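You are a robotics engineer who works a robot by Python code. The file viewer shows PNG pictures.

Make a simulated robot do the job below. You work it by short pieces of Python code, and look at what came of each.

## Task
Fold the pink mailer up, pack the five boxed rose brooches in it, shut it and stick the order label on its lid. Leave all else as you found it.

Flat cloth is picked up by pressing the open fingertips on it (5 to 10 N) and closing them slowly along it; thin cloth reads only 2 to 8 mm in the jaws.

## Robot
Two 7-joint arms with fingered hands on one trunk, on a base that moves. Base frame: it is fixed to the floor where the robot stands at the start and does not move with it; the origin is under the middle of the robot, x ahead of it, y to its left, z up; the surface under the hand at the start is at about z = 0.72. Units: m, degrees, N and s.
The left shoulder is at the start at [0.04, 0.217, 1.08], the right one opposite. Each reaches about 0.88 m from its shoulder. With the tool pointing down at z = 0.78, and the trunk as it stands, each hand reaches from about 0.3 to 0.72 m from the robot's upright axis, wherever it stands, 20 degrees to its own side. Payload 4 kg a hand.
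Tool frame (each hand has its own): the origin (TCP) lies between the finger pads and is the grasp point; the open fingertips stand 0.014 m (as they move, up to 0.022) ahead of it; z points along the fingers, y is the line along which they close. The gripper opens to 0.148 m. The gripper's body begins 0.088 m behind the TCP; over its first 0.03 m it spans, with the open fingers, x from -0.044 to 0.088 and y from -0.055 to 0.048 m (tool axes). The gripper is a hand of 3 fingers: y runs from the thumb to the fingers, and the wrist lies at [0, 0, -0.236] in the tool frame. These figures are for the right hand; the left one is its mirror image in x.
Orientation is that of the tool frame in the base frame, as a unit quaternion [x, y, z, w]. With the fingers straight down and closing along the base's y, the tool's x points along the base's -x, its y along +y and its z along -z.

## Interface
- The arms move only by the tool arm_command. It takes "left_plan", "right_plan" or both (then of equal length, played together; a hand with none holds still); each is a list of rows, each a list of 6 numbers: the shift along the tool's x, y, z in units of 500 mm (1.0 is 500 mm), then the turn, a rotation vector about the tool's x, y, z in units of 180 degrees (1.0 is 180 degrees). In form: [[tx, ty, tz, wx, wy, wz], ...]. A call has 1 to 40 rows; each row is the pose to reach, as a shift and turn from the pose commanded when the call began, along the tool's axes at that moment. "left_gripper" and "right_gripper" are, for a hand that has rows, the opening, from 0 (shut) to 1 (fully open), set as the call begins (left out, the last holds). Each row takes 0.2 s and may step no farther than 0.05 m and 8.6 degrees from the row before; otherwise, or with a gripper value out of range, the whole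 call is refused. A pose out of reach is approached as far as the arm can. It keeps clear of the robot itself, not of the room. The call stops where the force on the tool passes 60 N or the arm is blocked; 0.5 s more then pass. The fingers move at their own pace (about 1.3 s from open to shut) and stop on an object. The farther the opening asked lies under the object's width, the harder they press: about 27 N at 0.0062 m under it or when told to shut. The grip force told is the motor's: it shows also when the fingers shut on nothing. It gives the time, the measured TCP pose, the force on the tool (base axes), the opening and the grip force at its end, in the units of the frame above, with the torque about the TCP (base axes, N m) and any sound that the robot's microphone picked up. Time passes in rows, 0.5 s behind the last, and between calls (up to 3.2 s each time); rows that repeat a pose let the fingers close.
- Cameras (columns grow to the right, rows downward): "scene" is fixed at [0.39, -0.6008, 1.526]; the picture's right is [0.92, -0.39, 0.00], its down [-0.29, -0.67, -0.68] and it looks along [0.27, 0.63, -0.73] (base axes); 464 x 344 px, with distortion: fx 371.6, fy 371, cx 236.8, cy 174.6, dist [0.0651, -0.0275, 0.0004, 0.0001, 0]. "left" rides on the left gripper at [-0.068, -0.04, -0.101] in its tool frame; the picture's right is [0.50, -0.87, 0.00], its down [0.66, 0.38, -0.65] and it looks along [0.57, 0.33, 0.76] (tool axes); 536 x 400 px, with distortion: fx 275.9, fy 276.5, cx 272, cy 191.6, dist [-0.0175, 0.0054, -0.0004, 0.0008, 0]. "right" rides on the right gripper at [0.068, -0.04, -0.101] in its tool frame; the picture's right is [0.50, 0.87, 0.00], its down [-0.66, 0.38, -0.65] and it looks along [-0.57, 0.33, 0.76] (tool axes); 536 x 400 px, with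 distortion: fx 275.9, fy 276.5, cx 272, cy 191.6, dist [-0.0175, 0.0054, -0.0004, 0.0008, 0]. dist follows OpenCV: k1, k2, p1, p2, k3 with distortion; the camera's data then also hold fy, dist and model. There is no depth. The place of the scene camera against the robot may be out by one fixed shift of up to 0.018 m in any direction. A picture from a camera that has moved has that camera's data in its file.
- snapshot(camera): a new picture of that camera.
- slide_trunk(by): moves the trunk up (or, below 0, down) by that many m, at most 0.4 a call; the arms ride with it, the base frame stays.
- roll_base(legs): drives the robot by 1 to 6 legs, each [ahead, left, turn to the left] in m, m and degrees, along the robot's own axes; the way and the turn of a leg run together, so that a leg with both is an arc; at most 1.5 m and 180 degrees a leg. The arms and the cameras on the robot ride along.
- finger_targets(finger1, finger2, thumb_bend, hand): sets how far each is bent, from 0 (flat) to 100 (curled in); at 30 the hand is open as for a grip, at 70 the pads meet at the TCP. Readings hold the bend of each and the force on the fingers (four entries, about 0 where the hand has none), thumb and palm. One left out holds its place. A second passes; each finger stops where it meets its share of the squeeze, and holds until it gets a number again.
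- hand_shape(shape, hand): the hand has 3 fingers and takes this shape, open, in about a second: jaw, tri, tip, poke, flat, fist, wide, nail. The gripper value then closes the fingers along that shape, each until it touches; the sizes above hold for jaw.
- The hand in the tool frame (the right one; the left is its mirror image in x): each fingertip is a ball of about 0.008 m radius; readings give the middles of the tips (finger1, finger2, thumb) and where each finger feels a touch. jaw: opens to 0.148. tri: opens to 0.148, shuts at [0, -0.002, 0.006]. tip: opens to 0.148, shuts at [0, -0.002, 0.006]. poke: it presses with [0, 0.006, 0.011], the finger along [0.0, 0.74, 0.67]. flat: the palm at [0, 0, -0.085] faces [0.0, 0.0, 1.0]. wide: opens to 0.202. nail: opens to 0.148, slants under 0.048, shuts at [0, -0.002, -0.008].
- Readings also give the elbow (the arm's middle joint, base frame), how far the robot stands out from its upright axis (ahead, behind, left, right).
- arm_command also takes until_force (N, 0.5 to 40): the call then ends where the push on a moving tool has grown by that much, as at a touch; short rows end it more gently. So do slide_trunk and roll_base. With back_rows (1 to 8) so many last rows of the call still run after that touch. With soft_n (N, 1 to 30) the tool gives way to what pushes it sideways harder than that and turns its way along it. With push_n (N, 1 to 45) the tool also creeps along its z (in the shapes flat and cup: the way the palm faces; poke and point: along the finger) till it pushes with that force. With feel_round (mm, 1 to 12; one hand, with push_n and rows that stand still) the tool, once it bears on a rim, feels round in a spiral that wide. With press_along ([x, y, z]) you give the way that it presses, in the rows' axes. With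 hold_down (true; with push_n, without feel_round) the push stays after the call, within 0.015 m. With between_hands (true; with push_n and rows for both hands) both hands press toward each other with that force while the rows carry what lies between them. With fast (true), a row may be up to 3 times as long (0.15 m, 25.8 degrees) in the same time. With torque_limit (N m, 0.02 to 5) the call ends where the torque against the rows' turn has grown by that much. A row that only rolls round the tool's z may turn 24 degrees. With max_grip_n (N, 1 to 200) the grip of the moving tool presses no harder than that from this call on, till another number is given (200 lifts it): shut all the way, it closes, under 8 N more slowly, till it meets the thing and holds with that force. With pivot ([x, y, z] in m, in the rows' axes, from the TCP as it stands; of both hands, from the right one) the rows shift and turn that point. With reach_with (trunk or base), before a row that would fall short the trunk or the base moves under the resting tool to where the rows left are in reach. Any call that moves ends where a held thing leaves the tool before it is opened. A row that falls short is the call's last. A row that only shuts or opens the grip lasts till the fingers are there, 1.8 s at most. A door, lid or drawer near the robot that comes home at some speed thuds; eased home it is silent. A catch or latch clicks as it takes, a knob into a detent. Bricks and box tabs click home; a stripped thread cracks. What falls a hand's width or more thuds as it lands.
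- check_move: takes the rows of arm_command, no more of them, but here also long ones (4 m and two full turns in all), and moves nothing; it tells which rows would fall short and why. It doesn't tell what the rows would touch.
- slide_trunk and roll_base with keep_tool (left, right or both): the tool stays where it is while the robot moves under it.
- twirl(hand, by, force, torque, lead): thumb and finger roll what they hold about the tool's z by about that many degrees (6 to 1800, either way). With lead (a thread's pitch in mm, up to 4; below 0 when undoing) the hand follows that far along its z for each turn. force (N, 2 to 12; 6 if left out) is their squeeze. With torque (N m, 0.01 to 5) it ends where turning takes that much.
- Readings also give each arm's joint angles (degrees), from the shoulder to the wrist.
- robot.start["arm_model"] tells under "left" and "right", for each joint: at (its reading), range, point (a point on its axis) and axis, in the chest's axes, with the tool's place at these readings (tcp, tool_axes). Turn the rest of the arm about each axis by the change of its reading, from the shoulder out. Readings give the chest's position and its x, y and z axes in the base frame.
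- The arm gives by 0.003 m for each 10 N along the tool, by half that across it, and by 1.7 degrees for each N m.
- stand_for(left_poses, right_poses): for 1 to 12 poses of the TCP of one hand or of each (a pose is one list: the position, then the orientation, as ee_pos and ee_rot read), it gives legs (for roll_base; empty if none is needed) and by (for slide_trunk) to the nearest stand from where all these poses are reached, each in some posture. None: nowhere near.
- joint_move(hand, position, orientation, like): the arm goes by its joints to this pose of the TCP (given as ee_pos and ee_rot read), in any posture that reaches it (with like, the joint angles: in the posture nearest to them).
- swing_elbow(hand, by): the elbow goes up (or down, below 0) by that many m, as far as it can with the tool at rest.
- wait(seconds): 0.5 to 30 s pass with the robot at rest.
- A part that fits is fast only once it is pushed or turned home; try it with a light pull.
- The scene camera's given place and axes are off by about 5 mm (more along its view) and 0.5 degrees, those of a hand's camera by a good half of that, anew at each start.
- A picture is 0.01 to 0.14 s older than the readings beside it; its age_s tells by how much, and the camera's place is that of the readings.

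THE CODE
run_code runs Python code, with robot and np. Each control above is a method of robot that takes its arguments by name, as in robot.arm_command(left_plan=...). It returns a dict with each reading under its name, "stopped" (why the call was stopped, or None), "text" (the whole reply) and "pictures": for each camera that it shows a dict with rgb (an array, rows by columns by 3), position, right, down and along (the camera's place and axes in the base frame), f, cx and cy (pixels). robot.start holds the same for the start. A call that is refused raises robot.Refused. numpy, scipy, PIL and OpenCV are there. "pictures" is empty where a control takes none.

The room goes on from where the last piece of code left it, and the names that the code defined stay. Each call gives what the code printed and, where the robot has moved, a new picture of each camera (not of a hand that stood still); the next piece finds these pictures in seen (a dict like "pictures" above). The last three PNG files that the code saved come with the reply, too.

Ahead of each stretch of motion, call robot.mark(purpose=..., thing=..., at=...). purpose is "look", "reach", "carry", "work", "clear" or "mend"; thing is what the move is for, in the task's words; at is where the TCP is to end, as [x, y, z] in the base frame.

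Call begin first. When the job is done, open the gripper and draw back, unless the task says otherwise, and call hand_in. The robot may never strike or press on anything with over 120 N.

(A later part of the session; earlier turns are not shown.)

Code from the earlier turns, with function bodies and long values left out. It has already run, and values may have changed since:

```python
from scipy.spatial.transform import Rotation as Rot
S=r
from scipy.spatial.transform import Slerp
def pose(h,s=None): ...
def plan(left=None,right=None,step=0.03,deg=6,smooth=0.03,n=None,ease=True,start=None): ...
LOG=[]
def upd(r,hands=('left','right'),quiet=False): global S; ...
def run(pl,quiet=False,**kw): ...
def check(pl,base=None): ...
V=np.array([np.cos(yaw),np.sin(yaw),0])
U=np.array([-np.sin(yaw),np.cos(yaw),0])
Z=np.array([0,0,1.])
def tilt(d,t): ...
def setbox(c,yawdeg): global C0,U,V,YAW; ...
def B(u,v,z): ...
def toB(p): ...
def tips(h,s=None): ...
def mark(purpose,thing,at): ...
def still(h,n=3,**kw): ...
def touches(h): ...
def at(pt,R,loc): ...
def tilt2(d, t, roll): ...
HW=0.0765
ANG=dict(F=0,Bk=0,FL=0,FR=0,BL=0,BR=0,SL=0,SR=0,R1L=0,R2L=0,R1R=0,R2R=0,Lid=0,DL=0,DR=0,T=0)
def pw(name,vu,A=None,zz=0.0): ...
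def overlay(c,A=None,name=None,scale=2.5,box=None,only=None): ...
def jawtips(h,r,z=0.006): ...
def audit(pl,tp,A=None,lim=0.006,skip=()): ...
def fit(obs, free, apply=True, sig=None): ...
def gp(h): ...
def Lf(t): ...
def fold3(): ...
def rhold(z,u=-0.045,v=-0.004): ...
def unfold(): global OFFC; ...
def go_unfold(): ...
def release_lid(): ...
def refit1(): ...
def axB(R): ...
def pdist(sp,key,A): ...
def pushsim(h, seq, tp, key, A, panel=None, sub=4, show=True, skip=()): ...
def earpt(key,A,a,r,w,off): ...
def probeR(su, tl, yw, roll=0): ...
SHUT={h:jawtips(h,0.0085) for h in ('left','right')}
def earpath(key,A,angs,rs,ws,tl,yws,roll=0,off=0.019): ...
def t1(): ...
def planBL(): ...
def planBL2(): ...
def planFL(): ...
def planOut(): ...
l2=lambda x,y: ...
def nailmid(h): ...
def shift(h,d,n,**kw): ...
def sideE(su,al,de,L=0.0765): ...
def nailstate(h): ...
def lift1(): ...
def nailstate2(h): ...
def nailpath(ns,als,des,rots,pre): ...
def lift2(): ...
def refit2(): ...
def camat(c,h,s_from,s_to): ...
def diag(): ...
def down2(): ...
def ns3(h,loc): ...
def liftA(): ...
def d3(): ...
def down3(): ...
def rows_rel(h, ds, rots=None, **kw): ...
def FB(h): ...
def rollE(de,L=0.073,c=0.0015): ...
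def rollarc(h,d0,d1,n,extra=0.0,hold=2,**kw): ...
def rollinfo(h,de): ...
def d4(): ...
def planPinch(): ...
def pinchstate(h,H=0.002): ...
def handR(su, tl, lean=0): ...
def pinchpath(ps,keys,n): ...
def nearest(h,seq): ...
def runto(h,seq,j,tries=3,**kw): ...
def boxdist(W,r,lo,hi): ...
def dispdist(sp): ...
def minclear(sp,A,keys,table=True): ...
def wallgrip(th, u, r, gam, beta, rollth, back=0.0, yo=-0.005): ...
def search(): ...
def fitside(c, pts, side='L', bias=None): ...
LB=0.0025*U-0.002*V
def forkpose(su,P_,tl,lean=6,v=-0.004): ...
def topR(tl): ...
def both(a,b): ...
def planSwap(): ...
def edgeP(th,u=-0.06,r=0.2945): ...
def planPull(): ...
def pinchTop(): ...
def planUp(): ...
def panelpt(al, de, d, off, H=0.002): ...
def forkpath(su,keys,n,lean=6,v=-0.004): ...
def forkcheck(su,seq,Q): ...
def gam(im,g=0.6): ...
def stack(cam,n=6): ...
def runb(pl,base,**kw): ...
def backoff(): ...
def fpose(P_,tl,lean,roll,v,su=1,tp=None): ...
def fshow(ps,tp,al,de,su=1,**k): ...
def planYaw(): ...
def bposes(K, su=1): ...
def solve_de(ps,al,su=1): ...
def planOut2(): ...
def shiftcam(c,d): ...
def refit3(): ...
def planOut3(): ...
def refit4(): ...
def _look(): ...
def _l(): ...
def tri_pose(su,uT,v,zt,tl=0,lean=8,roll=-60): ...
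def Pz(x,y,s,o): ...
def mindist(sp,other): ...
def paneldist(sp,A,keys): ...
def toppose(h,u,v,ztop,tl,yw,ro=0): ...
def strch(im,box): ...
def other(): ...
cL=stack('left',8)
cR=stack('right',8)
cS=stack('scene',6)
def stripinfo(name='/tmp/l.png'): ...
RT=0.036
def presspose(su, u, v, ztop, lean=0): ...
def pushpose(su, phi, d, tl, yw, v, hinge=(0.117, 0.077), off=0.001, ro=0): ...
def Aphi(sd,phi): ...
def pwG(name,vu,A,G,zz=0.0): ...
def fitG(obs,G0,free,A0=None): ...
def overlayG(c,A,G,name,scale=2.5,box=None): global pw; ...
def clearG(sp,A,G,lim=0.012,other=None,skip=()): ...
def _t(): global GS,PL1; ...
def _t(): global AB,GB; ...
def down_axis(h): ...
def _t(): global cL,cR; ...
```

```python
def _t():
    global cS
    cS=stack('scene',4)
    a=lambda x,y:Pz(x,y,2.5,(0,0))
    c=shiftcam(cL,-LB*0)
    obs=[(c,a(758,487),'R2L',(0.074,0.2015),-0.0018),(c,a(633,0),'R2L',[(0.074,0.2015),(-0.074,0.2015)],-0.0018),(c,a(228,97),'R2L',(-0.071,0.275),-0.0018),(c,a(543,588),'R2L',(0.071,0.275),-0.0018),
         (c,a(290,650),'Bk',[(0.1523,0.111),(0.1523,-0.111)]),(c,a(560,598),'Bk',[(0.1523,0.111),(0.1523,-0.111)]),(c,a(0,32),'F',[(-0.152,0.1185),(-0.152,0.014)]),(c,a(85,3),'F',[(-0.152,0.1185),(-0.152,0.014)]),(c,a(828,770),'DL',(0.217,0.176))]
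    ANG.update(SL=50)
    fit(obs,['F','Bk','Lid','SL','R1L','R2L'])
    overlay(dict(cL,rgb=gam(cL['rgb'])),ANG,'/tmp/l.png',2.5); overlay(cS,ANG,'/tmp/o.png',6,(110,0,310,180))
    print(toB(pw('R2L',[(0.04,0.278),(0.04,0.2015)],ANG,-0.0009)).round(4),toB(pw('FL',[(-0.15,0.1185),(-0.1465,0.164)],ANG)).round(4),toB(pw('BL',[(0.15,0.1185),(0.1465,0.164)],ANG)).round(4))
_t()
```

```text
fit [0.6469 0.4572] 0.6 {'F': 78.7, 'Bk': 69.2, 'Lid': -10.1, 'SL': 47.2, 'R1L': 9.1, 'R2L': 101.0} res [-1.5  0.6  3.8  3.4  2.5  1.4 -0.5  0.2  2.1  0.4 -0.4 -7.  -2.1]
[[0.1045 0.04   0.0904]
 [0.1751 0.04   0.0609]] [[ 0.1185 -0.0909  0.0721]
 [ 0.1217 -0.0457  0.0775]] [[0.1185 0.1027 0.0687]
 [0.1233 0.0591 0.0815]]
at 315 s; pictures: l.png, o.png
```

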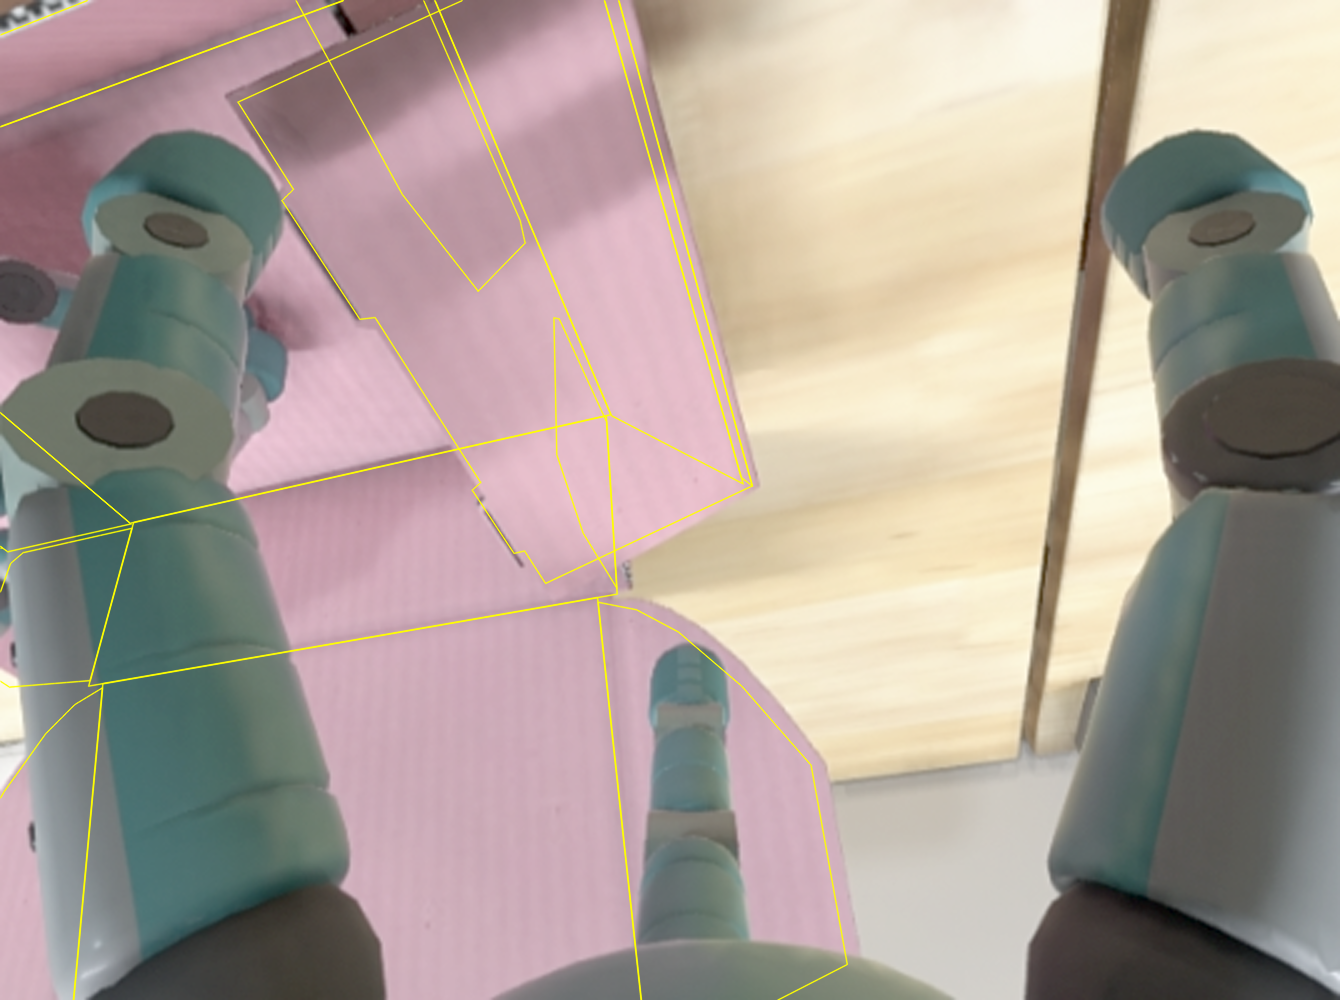

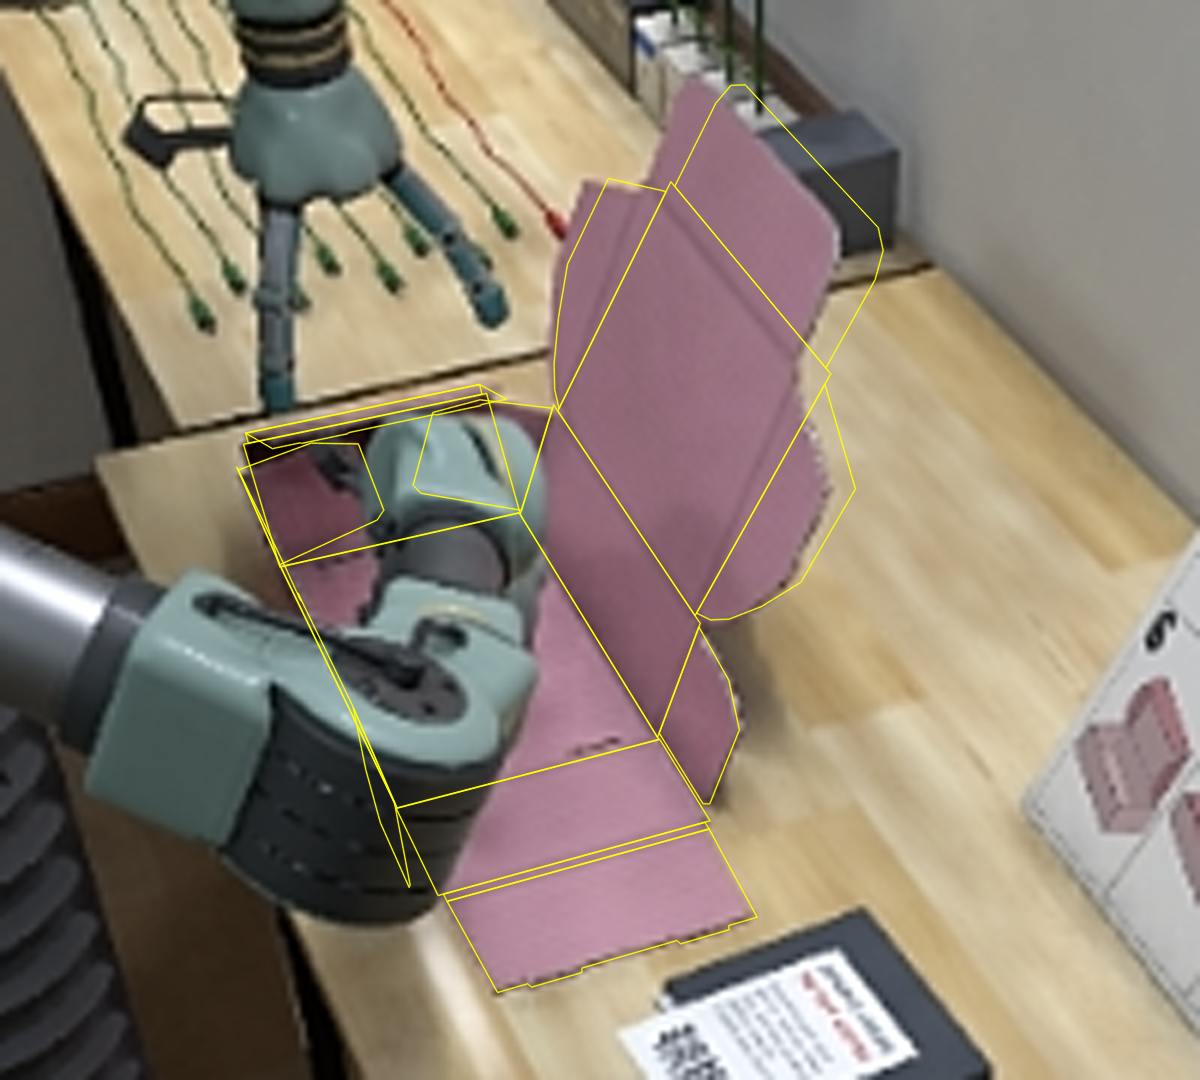

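```python
def _t():
    for s in LOG:
        if 213<s.get('t',0)<232:
            p,R=pose('right',s); print(s['t'],p,np.round(R.apply([0,0,1]),2),s['right_gripper_width'],s['right_force'],s['right_joint angles'])
    s=lambda x,y:Pz(x,y,6,(110,0))
    ANG.update(R1L=42,R2L=68,Lid=-2)
    fit([(cS,s(697,78),'T',(0.368,0.095)),(cS,s(838,232),'T',(0.368,-0.095)),(cS,s(830,485),'DR',(0.273,-0.176)),(cS,s(585,182),'DL',(0.273,0.176)),(cS,s(797,360),'Lid',(0.302,-0.108)),(cS,s(698,620),'Lid',(0.1523,-0.111)),
         (cL,Pz(290,650,2.5,(0,0)),'Bk',[(0.1523,0.111),(0.1523,-0.111)]),(cL,Pz(560,598,2.5,(0,0)),'Bk',[(0.1523,0.111),(0.1523,-0.111)])],['Bk','Lid'])
    print(toB(pw('T',[(0.371,-0.04)])),pw('T',[(0.371,-0.04)]))
_t()
```

```text
213.8 [0.6374 0.4034 0.7378] [ 0.    0.02 -1.  ] 0.0381 [-0.2, -0.2, 19.3] [73.2, 24.6, -96.0, 102.8, 100.7, -95.2, 8.6]
219.2 [0.8403 0.4065 1.0133] [ 0.21  0.03 -0.98] 0.0381 [-1.0, -0.2, -0.3] [106.7, 11.9, -101.0, 61.3, 130.3, -98.8, 72.5]
222.4 [0.793  0.4052 0.9847] [ 0.05  0.01 -1.  ] 0.0597 [-1.0, 0.3, 0.2] [105.8, 13.4, -102.1, 66.9, 137.8, -104.1, 77.8]
225.1 [0.7982 0.4057 0.9878] [-0.16 -0.02 -0.99] 0.0039 [-0.1, 0.1, -0.7] [102.3, 2.8, -100.6, 39.6, 154.4, -125.9, 74.5]
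228.4 [0.7167 0.3981 0.9992] [-0.  0. -1.] 0.0035 [1.4, 1.2, 4.6] [108.8, 20.4, -99.6, 86.2, 141.7, -107.0, 91.5]
231.7 [0.717  0.3979 0.9991] [-0.  0. -1.] 0.0035 [0.5, 1.0, 4.1] [108.5, 20.3, -99.6, 86.3, 141.4, -106.9, 91.5]
fit [0.6469 0.4572] 0.6 {'Bk': 71.3, 'Lid': -6.2} res [ 0.1 -1.6  0.7 -0.8  0.  -0.4  0.1 -1.9  0.3  0.4 -1.3 -0.9 -0.6  1.1]
[[-0.04    0.1929  0.2702]] [[0.8402 0.4192 0.9922]]
at 315 s; pictures: none, as the robot has not moved
```

```python
def wallball(su,al,be,v=-0.002,gap=0.0,H=0.1215,L=0.078):
    a,b=np.radians([al,be]); c=np.array([H+L*np.cos(a),-0.001+L*np.sin(a)])+(0.0098+gap)*np.array([np.cos(b),np.sin(b)])
    return at(B(su*c[0],v,c[1]),tilt(-su*U,0),(0,0.5*RT,0.006))
def _t():
    global PL1
    pR,RR=pose('right'); E=pw('T',[(0.371,-0.04)])[0]
    top=at(E+V*0.004+Z*0.021,topR(12),(0,0,0.006)); grip=at(pw('T',[(0.350,-0.04)])[0]-V*0.002,topR(2),(0,0,0.006))
    w=[(pR+Z*0.04,RR),(B(-0.03,0.03,0.20),probeR(-1,15,-30)),(E-V*0.07+Z*0.04,topR(12)),top,grip]
    a=plan(right=w,step=0.035,deg=7,smooth=0.015)['right']
    e=wallball(1,47,0,gap=0.007)
    b=plan(left=[(e[0]+Z*0.045+U*0.004,e[1]),e],step=0.015,deg=5)['left']
    PL1=both(b,a)
    audit(PL1,{'right':jawtips('right',0.037),'left':jawtips('left',RT)},ANG,0.006); check(PL1)
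    print(len(a),len(b),grip[0],top[0])
_t()
```

```text
audit 13 rows:
  11 l:  | r: f2-tip:T=4 f1-tip:T=4
  12 l:  | r: f2-tip:T=-1 f1-tip:T=-1 f1-mid:T=-0 f2-mid:T=-0
every row is in reach
left fingertips at the last pose, as now bent (base frame): [[0.572, 0.625, 0.777], [0.715, 0.627, 0.777], [0.642, 0.749, 0.777]]
right fingertips at the last pose, as now bent (base frame): [[0.832, 0.429, 0.967], [0.834, 0.419, 0.967], [0.824, 0.422, 0.967]]
13 6 [0.8292 0.4191 0.9791] [0.843  0.4192 1.019 ]
at 315 s; pictures: scene
```

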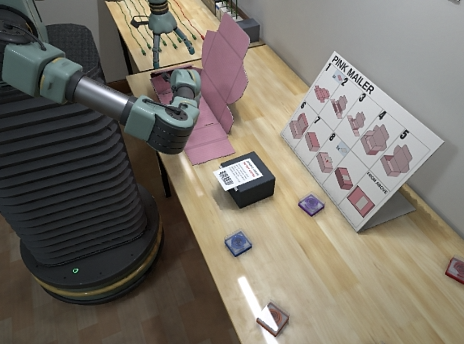

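```python
def _t():
    global cL,cR,cS
    mark('reach','lid of the pink mailer, to hold the back wall up',PL1['right'][-1][0])
    run(PL1,right_gripper=0.4,left_gripper=0.36)
    print(other(),S['left_fingertips'],S['right_fingertips'],FB('left'),FB('right'),touches('right'))
    cL=stack('left',3); cR=stack('right',3); cS=stack('scene',3)
    overlay(dict(cL,rgb=gam(cL['rgb'])),ANG,'/tmp/l.png',2); overlay(dict(cR,rgb=gam(cR['rgb'])),ANG,'/tmp/r.png',2); overlay(cS,ANG,'/tmp/o.png',6,(110,0,310,180))
_t()
```

```text
t 318.6 stopped: None {}
  left pos [0.6427, 0.6666, 0.7829] F [-0.2, -1.1, 0.1] M [0.02, 0.0, 0.0] w 0.053 gf 0.1 ff [0.0, 0.0, 0.1, 0.1, 0.0, 0.0] q [51.5, 36.3, -55.5, 111.0, 115.8, -137.7, 24.4]
  right pos [0.8288, 0.4247, 0.972] F [0.5, -0.3, 0.5] M [0.02, 0.02, 0.01] w 0.0594 gf 0.1 ff [0.0, 0.0, 0.0, 0.0, 0.1, 0.0] q [101.4, 4.0, -98.8, 47.3, 137.4, -110.7, 77.5]
   | left joints allow a turn about the tool's z of: [210.0, -160.0]
   | right joints allow a turn about the tool's z of: [110.0, -270.0]
[] [[-0.0302, 0.0167, -0.005], [0.0303, 0.017, -0.0048], [-0.0005, -0.0339, -0.0049]] [[0.0323, 0.0193, 0.0053], [-0.033, 0.019, 0.0056], [-0.0007, -0.0374, 0.006]] [-1.1 -0.2  0.1] [-0.3  0.5  0.5] []
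at 319 s; pictures: scene, right, left, l.png, r.png, o.png
```

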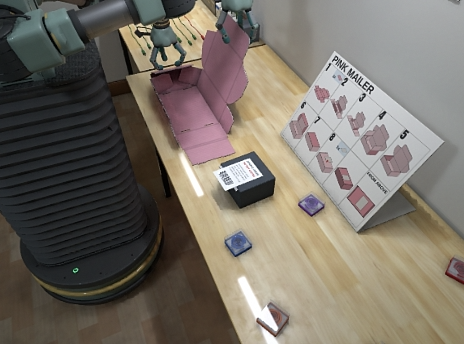

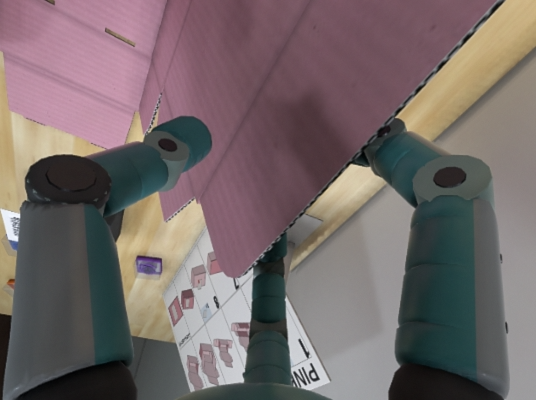

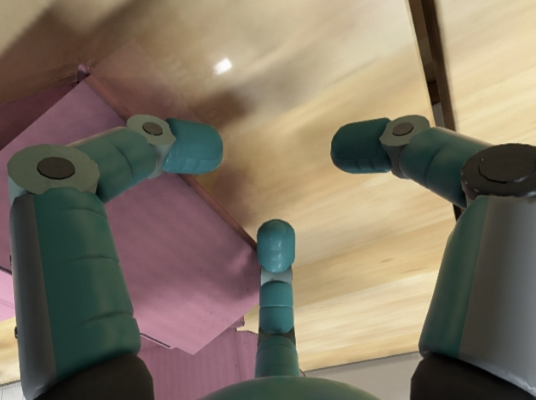

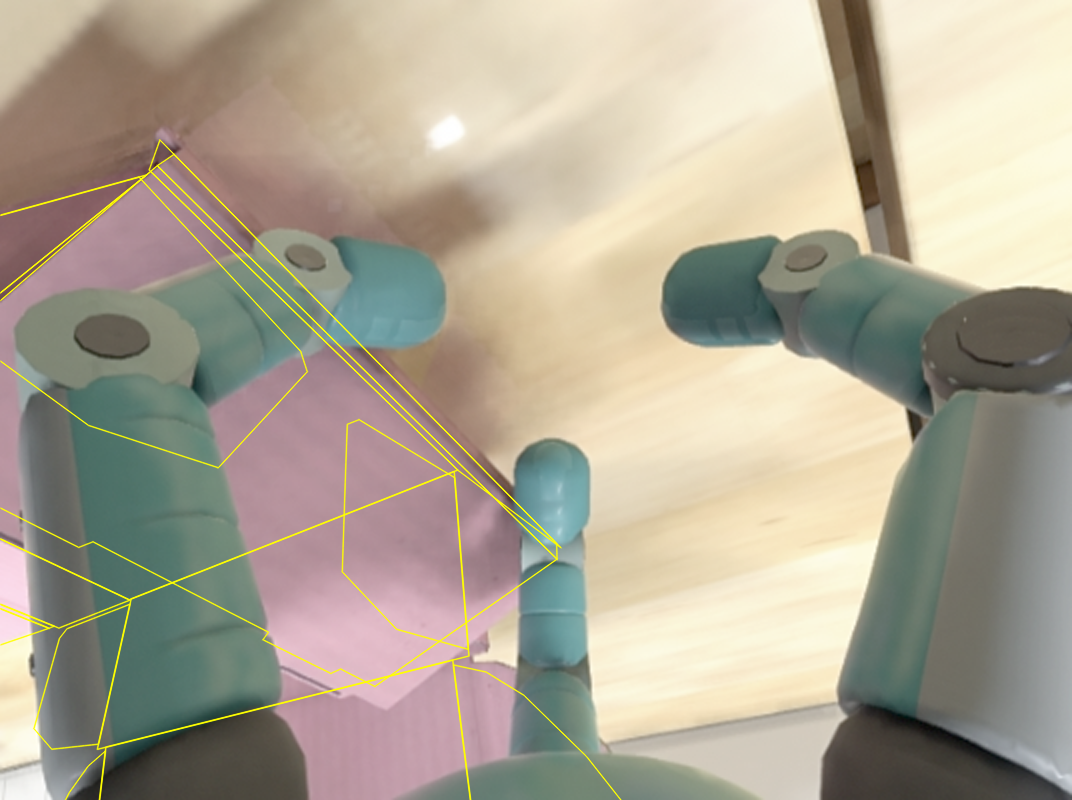

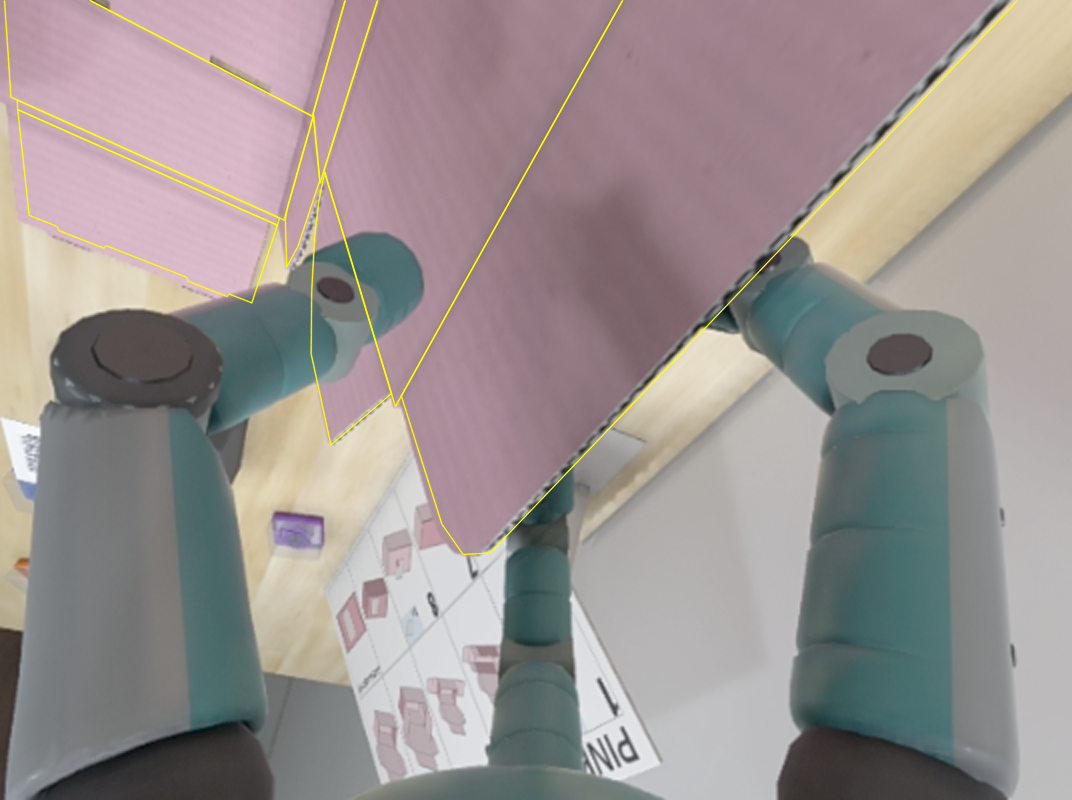

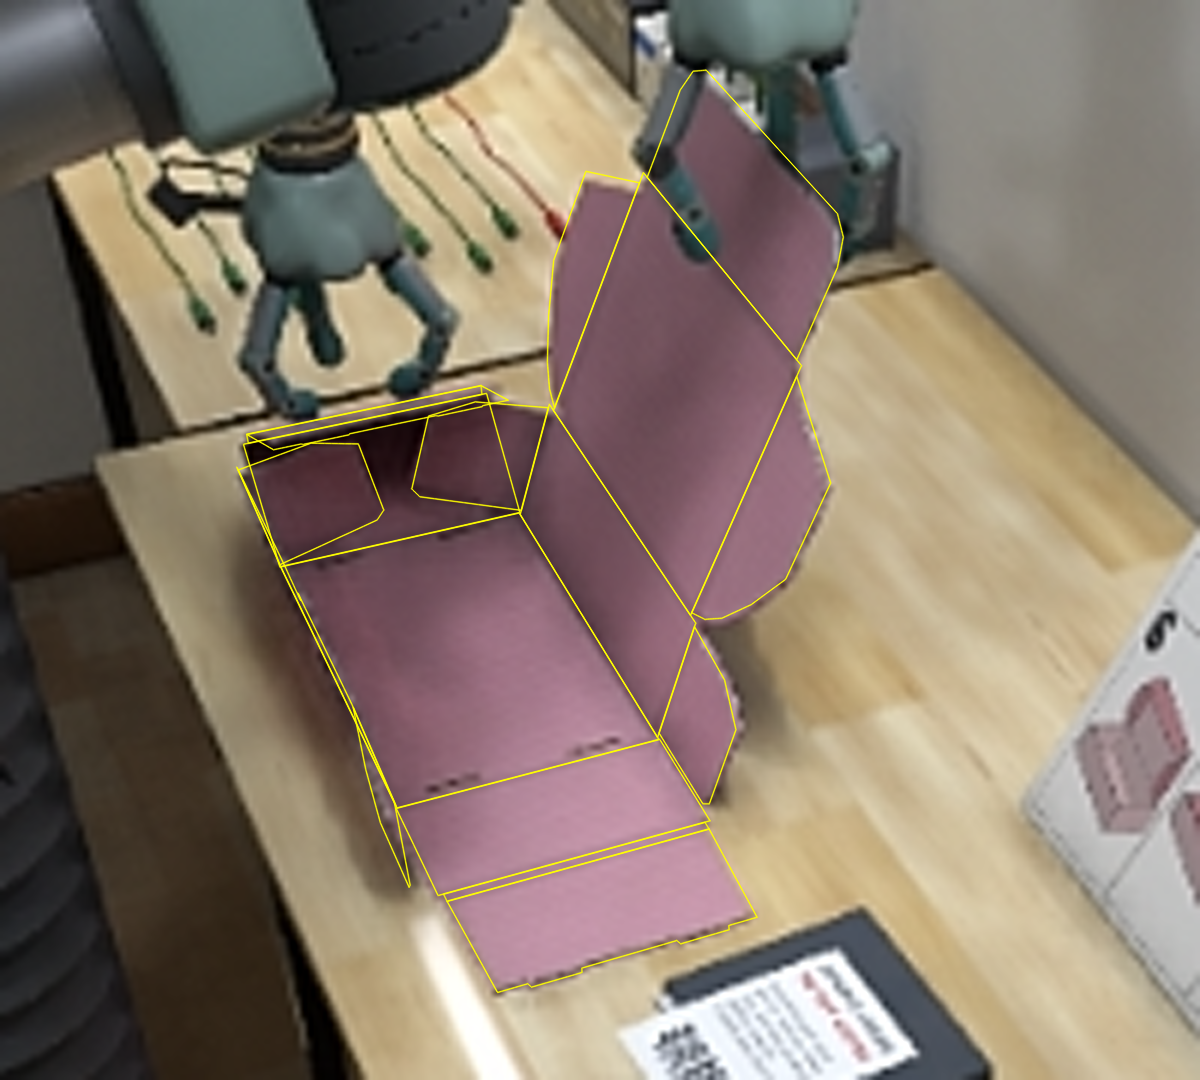

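```python
def _t():
    global cL,cR,cS
    pL,RL=pose('left'); pR,RR=pose('right')
    run({'right':[(pR,RR)]*3,'left':[(pL+U*0.01*i,RL) for i in (1,2,3)]},right_gripper=0.0,max_grip_n=18)
    print(other(),S['right_fingertips'],FB('right'))
    if S['right_gripper_width']<0.001: still('right',2)
    g=toB(gp('right')); r0=np.hypot(g[1]-HW,g[2]); t0=np.degrees(np.arctan2(g[2],g[1]-HW)); print(g,r0,t0,S['right_gripper_width'])
    if S['right_gripper_width']<0.001 or S['right_gripper_width']>0.008: return
    mark('work','back wall of the pink mailer, upright',edgeP(91,g[0],r0))
    pR,RR=pose('right'); n=9; seq=[]
    for i in range(1,n+1):
        s_=i/n; seq.append(at(edgeP(t0+(91-t0)*s_,g[0],r0-0.0025*s_**1.5),Slerp([0,1],Rot.concatenate([RR,topR(0)]))(s_),(0,-0.005,0.006)))
    run({'right':seq})
    print(other(),toB(gp('right')),FB('right'))
    if S['stopped']: return
    still('right',3,push_n=7,hold_down=True)
    upd(robot.hand_shape(shape='jaw',hand='left'),('left','right'))
    print(other(),toB(gp('right')),FB('right'))
    cL=stack('left',3); cR=stack('right',3); cS=stack('scene',3)
    ANG.update(Bk=88,Lid=4)
    overlay(dict(cL,rgb=gam(cL['rgb'])),ANG,'/tmp/l.png',2); overlay(dict(cR,rgb=gam(cR['rgb'])),ANG,'/tmp/r.png',2); overlay(cS,ANG,'/tmp/o.png',6,(110,0,310,180))
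_t()
```

```text
t 320.7 stopped: None {}
  right pos [0.828, 0.4237, 0.9713] F [0.7, 0.5, 0.8] M [-0.04, 0.07, -0.04] w 0.009 gf 0.0 ff [1.3, 0.0, 0.0, 0.1, 1.1, 0.0] q [101.5, 4.4, -98.8, 47.8, 137.5, -110.7, 77.7]
  left pos [0.6437, 0.697, 0.7838] F [0.3, -0.4, 1.0] M [0.01, 0.01, 0.0] w 0.053 gf 0.1 ff [0.2, 0.1, 0.0, 0.0, 0.0, 0.0] q [49.0, 39.6, -51.5, 111.2, 116.2, -138.4, 20.5]
   | right_touch: [[0.0267, 0.0088, -0.0203], -, [0.001, -0.0075, 0.0099]]
   | left joints allow a turn about the tool's z of: [200.0, -160.0]
   | right joints allow a turn about the tool's z of: [110.0, -270.0]
[] [[0.0084, 0.0067, 0.0073], [-0.0125, 0.0068, 0.0056], [0.0002, -0.013, 0.0058]] [0.5 0.7 0.8]
[-0.0355  0.176   0.2431] 0.26269349451882346 67.75095939038195 0.009
at 321 s; pictures: scene, right, left
```

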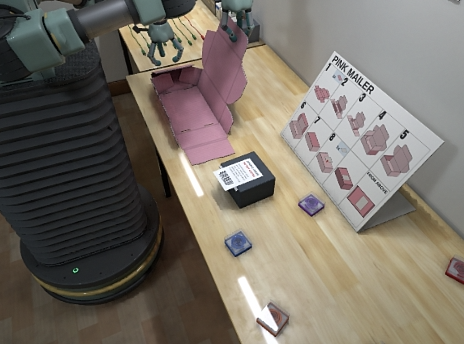

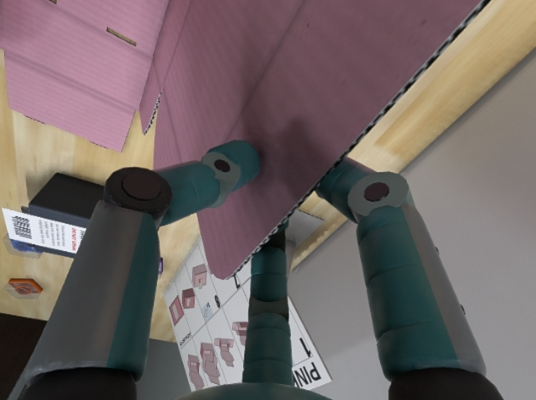

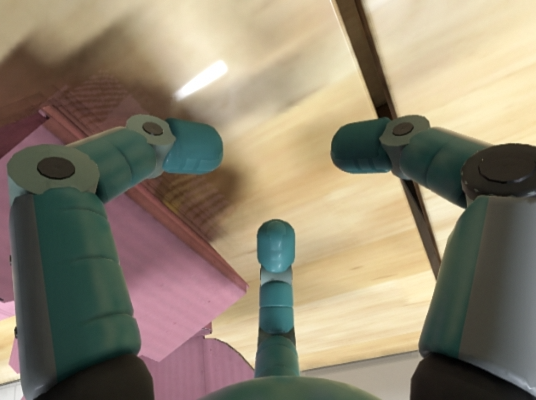

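```python
def _t():
    global cL,cR,cS
    g=toB(gp('right')); r0=np.hypot(g[1]-HW,g[2]); t0=np.degrees(np.arctan2(g[2],g[1]-HW))
    mark('work','back wall of the pink mailer, upright',edgeP(91,g[0],r0))
    pR,RR=pose('right'); n=9; seq=[]
    for i in range(1,n+1):
        s_=i/n; seq.append(at(edgeP(t0+(91-t0)*s_,g[0],r0-0.002*s_**1.5),Slerp([0,1],Rot.concatenate([RR,topR(0)]))(s_),(0,-0.005,0.006)))
    run({'right':seq})
    print(other(),toB(gp('right')),FB('right'))
    if S['stopped'] or S['right_gripper_force']<10: return
    still('right',3,push_n=7,hold_down=True)
    upd(robot.hand_shape(shape='jaw',hand='left'),('left','right'))
    print(other(),toB(gp('right')),FB('right'))
    cL=stack('left',3); cR=stack('right',3); cS=stack('scene',3)
    ANG.update(Bk=88,Lid=4)
    overlay(dict(cL,rgb=gam(cL['rgb'])),ANG,'/tmp/l.png',2); overlay(dict(cR,rgb=gam(cR['rgb'])),ANG,'/tmp/r.png',2); overlay(cS,ANG,'/tmp/o.png',6,(110,0,310,180))
_t()
```

```text
t 323.2 stopped: None {}
  right pos [0.7259, 0.4216, 0.9898] F [0.8, 0.5, 2.1] M [-0.02, -0.01, 0.04] w 0.0045 gf 17.9 ff [0.0, 0.0, 0.0, 0.0, 15.1, 0.0] q [108.2, 16.6, -100.7, 82.7, 141.1, -105.2, 96.3]
   | right_touch: [-, -, [-0.0008, -0.0062, 0.0045]]
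   | right joints allow a turn about the tool's z of: [110.0, -310.0]
[] [-0.0364  0.0736  0.2618] [0.5 0.8 2.1]
t 324.0 stopped: None {}
  right pos [0.7259, 0.4216, 0.9895] F [0.9, -0.6, 5.5] M [-0.02, 0.01, -0.01] w 0.0049 gf 17.9 ff [0.0, 0.0, 0.1, 0.1, 16.0, 0.0] q [108.1, 16.5, -100.7, 82.6, 141.0, -105.1, 96.3]
   | left_mean force: [-0.06, -0.06, 0.2]
   | right_mean force: [0.24, -0.05, 3.9]
   | right_touch: [-, -, [0.0, -0.0059, 0.0046]]
   | right joints allow a turn about the tool's z of: [110.0, -310.0]
t 324.9 stopped: None {}
  left pos [0.6437, 0.6959, 0.7831] F [0.0, 0.9, -0.1] M [0.0, 0.03, -0.02] w 0.14 gf 0.1 ff [0.1, 0.0, 0.1, 0.0, 0.0, 0.0] q [48.9, 39.5, -51.4, 111.1, 116.0, -138.4, 20.4]
  right pos [0.726, 0.4217, 0.9894] F [-0.2, -0.7, 6.2] M [0.01, 0.0, 0.0] w 0.0049 gf 18.3 ff [0.0, 0.0, 0.1, 0.0, 16.1, 0.0] q [108.1, 16.5, -100.7, 82.5, 141.0, -105.1, 96.2]
   | right_touch: [-, -, [0.0003, -0.0058, 0.0046]]
[] [-0.0363  0.0737  0.2614] [-0.7 -0.2  6.2]
at 325 s; pictures: scene, right, left, l.png, r.png, o.png
```

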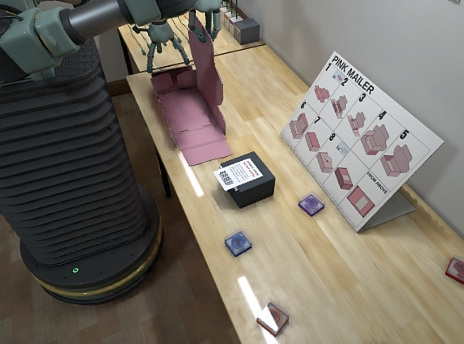

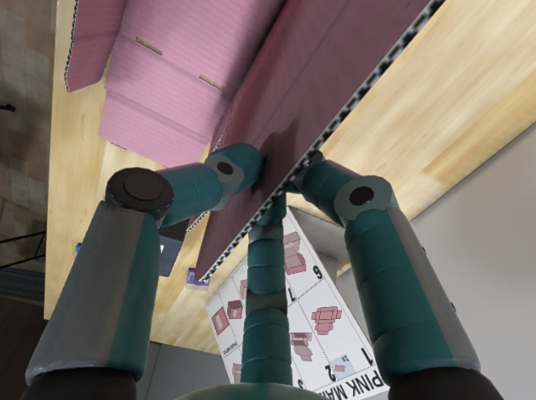

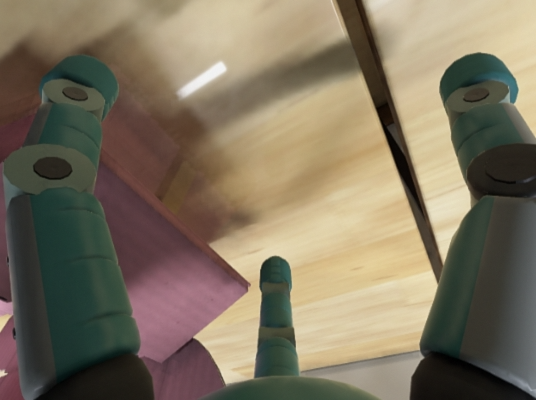

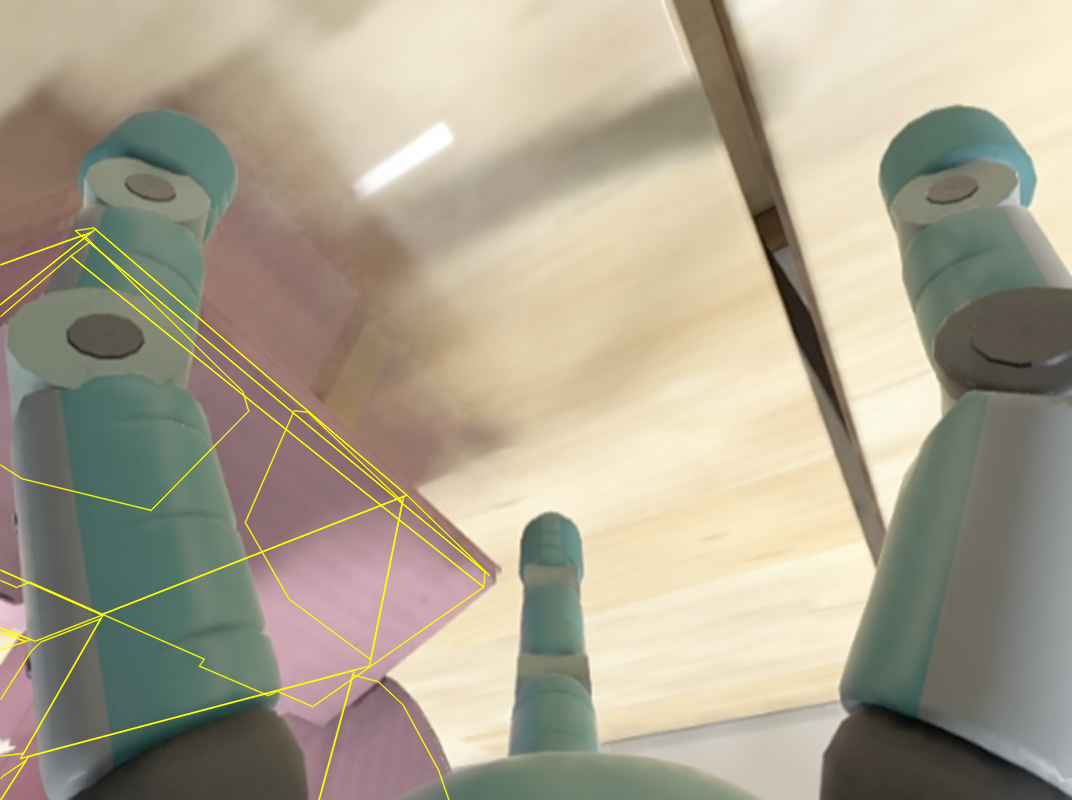

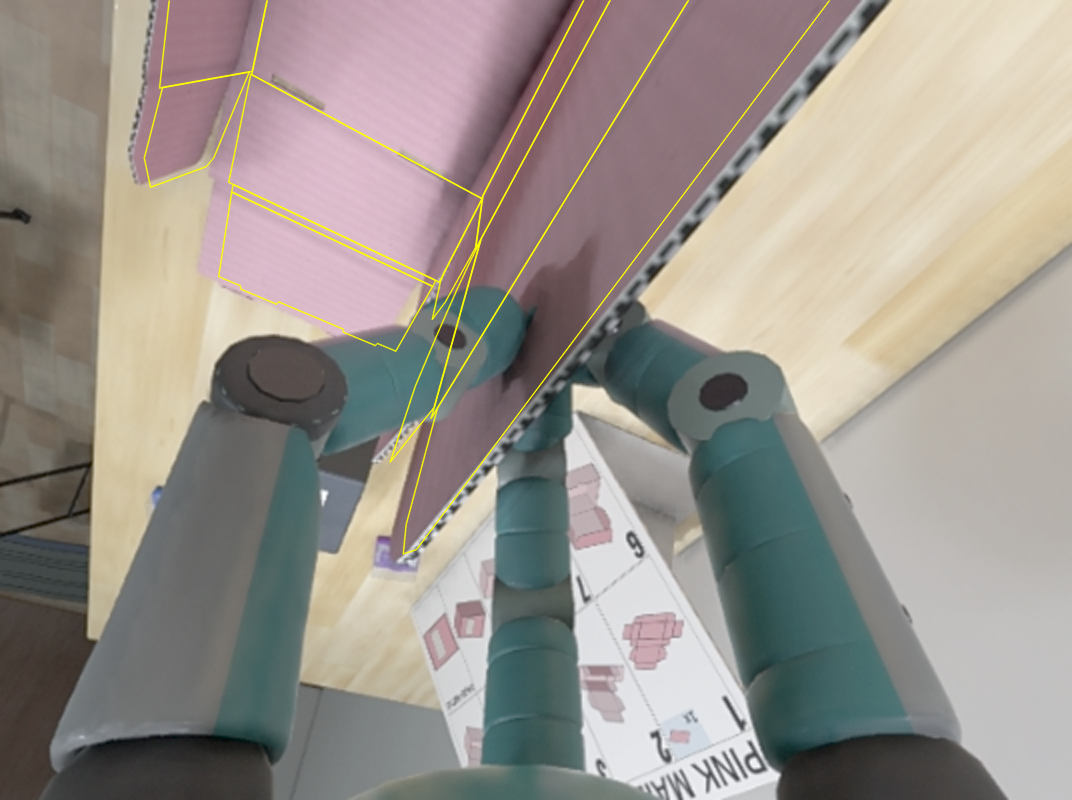

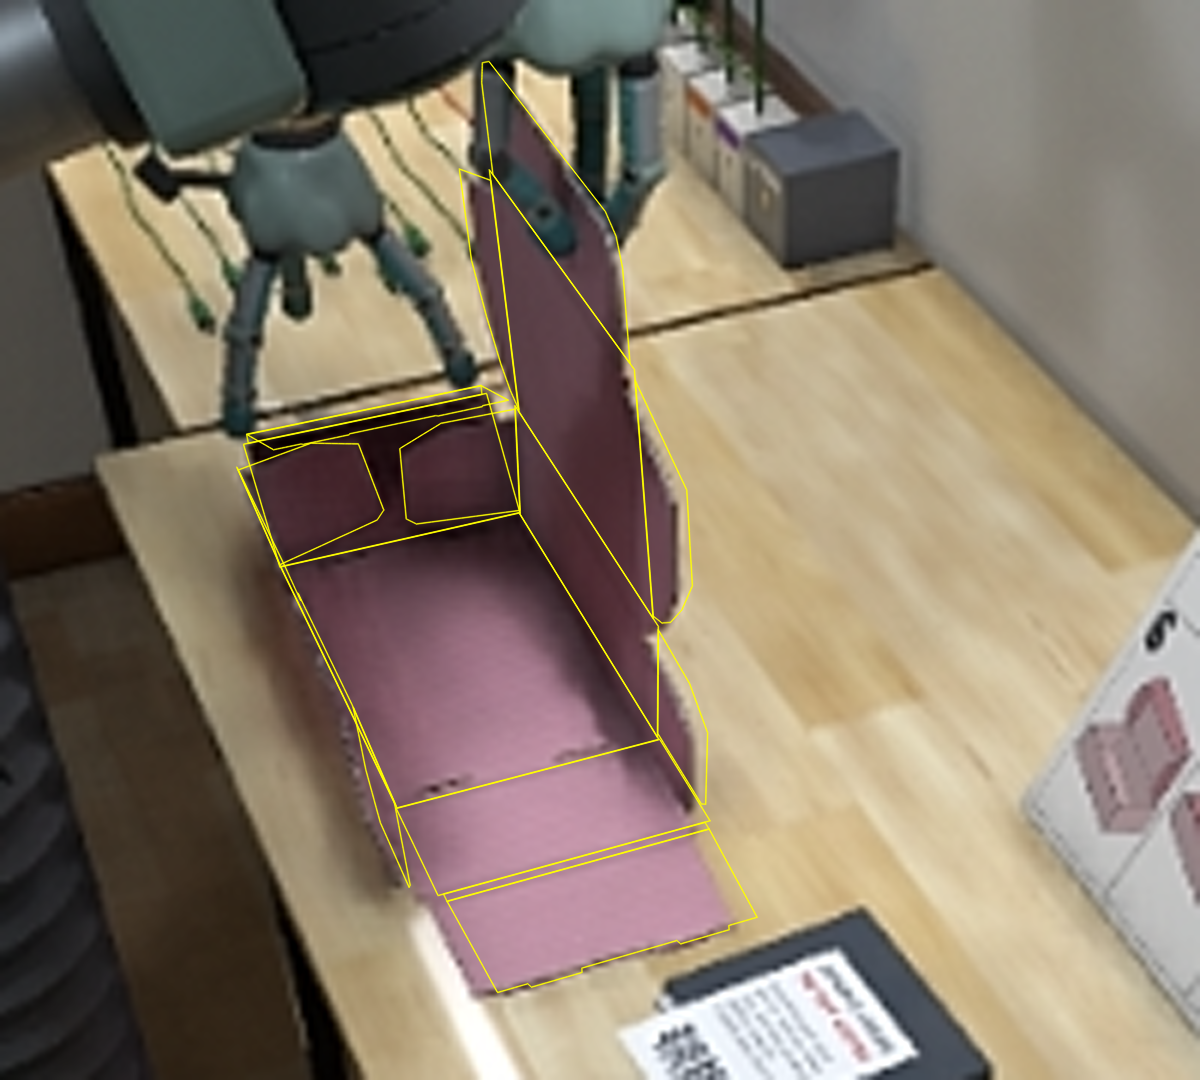

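```python
def _t():
    global cL,cR,cS
    s=lambda x,y:Pz(x,y,6,(110,0)); a=lambda x,y:Pz(x,y,2,(0,0))
    fit([(cS,s(473,997),'R2R',(-0.071,-0.275)),(cS,s(737,930),'R2R',(0.071,-0.275)),(cS,s(445,785),'base',(-0.0405,-0.116)),(cS,s(577,752),'base',(0.0405,-0.116)),
         (cR,a(297,91),'base',(-0.0405,-0.116)),(cR,a(198,272),'R2R',(-0.071,-0.275)),(cL,a(500,570),'SL',(0.077,0.1955),-0.0018),(cL,a(320,725),'R2L',(0.071,0.275),-0.0018),(cS,s(648,637),'Bk',(0.1523,-0.115))],['x','y','yaw','SL','R2L','Bk'])
    print(toB(gp('right')))
    e=wallball(1,ANG['SL'],0,gap=0.004)
    pre=plan(left=[e],step=0.008,deg=3,ease=False)['left']
    seq=[wallball(1,al,be) for al,be in zip(np.linspace(ANG['SL']+5,86,8),np.linspace(2,25,8))]
    pl={'left':[pose('left')]+pre+seq}
    mark('work','left outer wall of the pink mailer, upright',seq[-1][0])
    run(pl,left_gripper=0.36)
    print(other(),toB(tips('left')).round(4).tolist(),touches('left'),FB('left'),FB('right'))
    cL=stack('left',3); cS=stack('scene',3); ANG.update(SL=86,FL=89,BL=89)
    overlay(dict(cL,rgb=gam(cL['rgb'])),ANG,'/tmp/l.png',2.5); overlay(cS,ANG,'/tmp/o.png',6,(110,0,310,180))
_t()
```

```text
fit [0.6444 0.4553] -1.88 {'SL': 43.1, 'R2L': 65.0, 'Bk': 87.6} res [-0.7  0.2 -0.4  0.  -0.1  0.8  1.4  0.8  1.8  0.9  0.3 -2.9 -1.5 -0.7
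  0.4 -0.1 -0.2 -1.1]
[-0.0311  0.0777  0.2614]
t 329.8 stopped: None {}
  left pos [0.6467, 0.6091, 0.8097] F [0.0, 1.0, 0.5] M [0.02, 0.02, 0.02] w 0.0528 gf 0.1 ff [0.0, 0.9, 0.0, 0.0, 0.0, 0.0] q [59.6, 29.7, -62.2, 109.5, 121.2, -139.3, 31.6]
   | left_touch: [-, [0.0327, 0.0242, 0.0092], -]
   | right_touch: [-, -, [-0.0006, -0.0055, 0.0056]]
   | left joints allow a turn about the tool's z of: [210.0, -160.0]
[] [[0.1372, -0.0331, 0.0812], [0.1363, 0.0275, 0.0822], [0.1887, -0.0026, 0.0818]] [None, array([0.1297, 0.03  , 0.0783]), None] [ 1.  -0.   0.5] [-0.6  0.2  6.1]
at 330 s; pictures: scene, left, l.png, o.png
```

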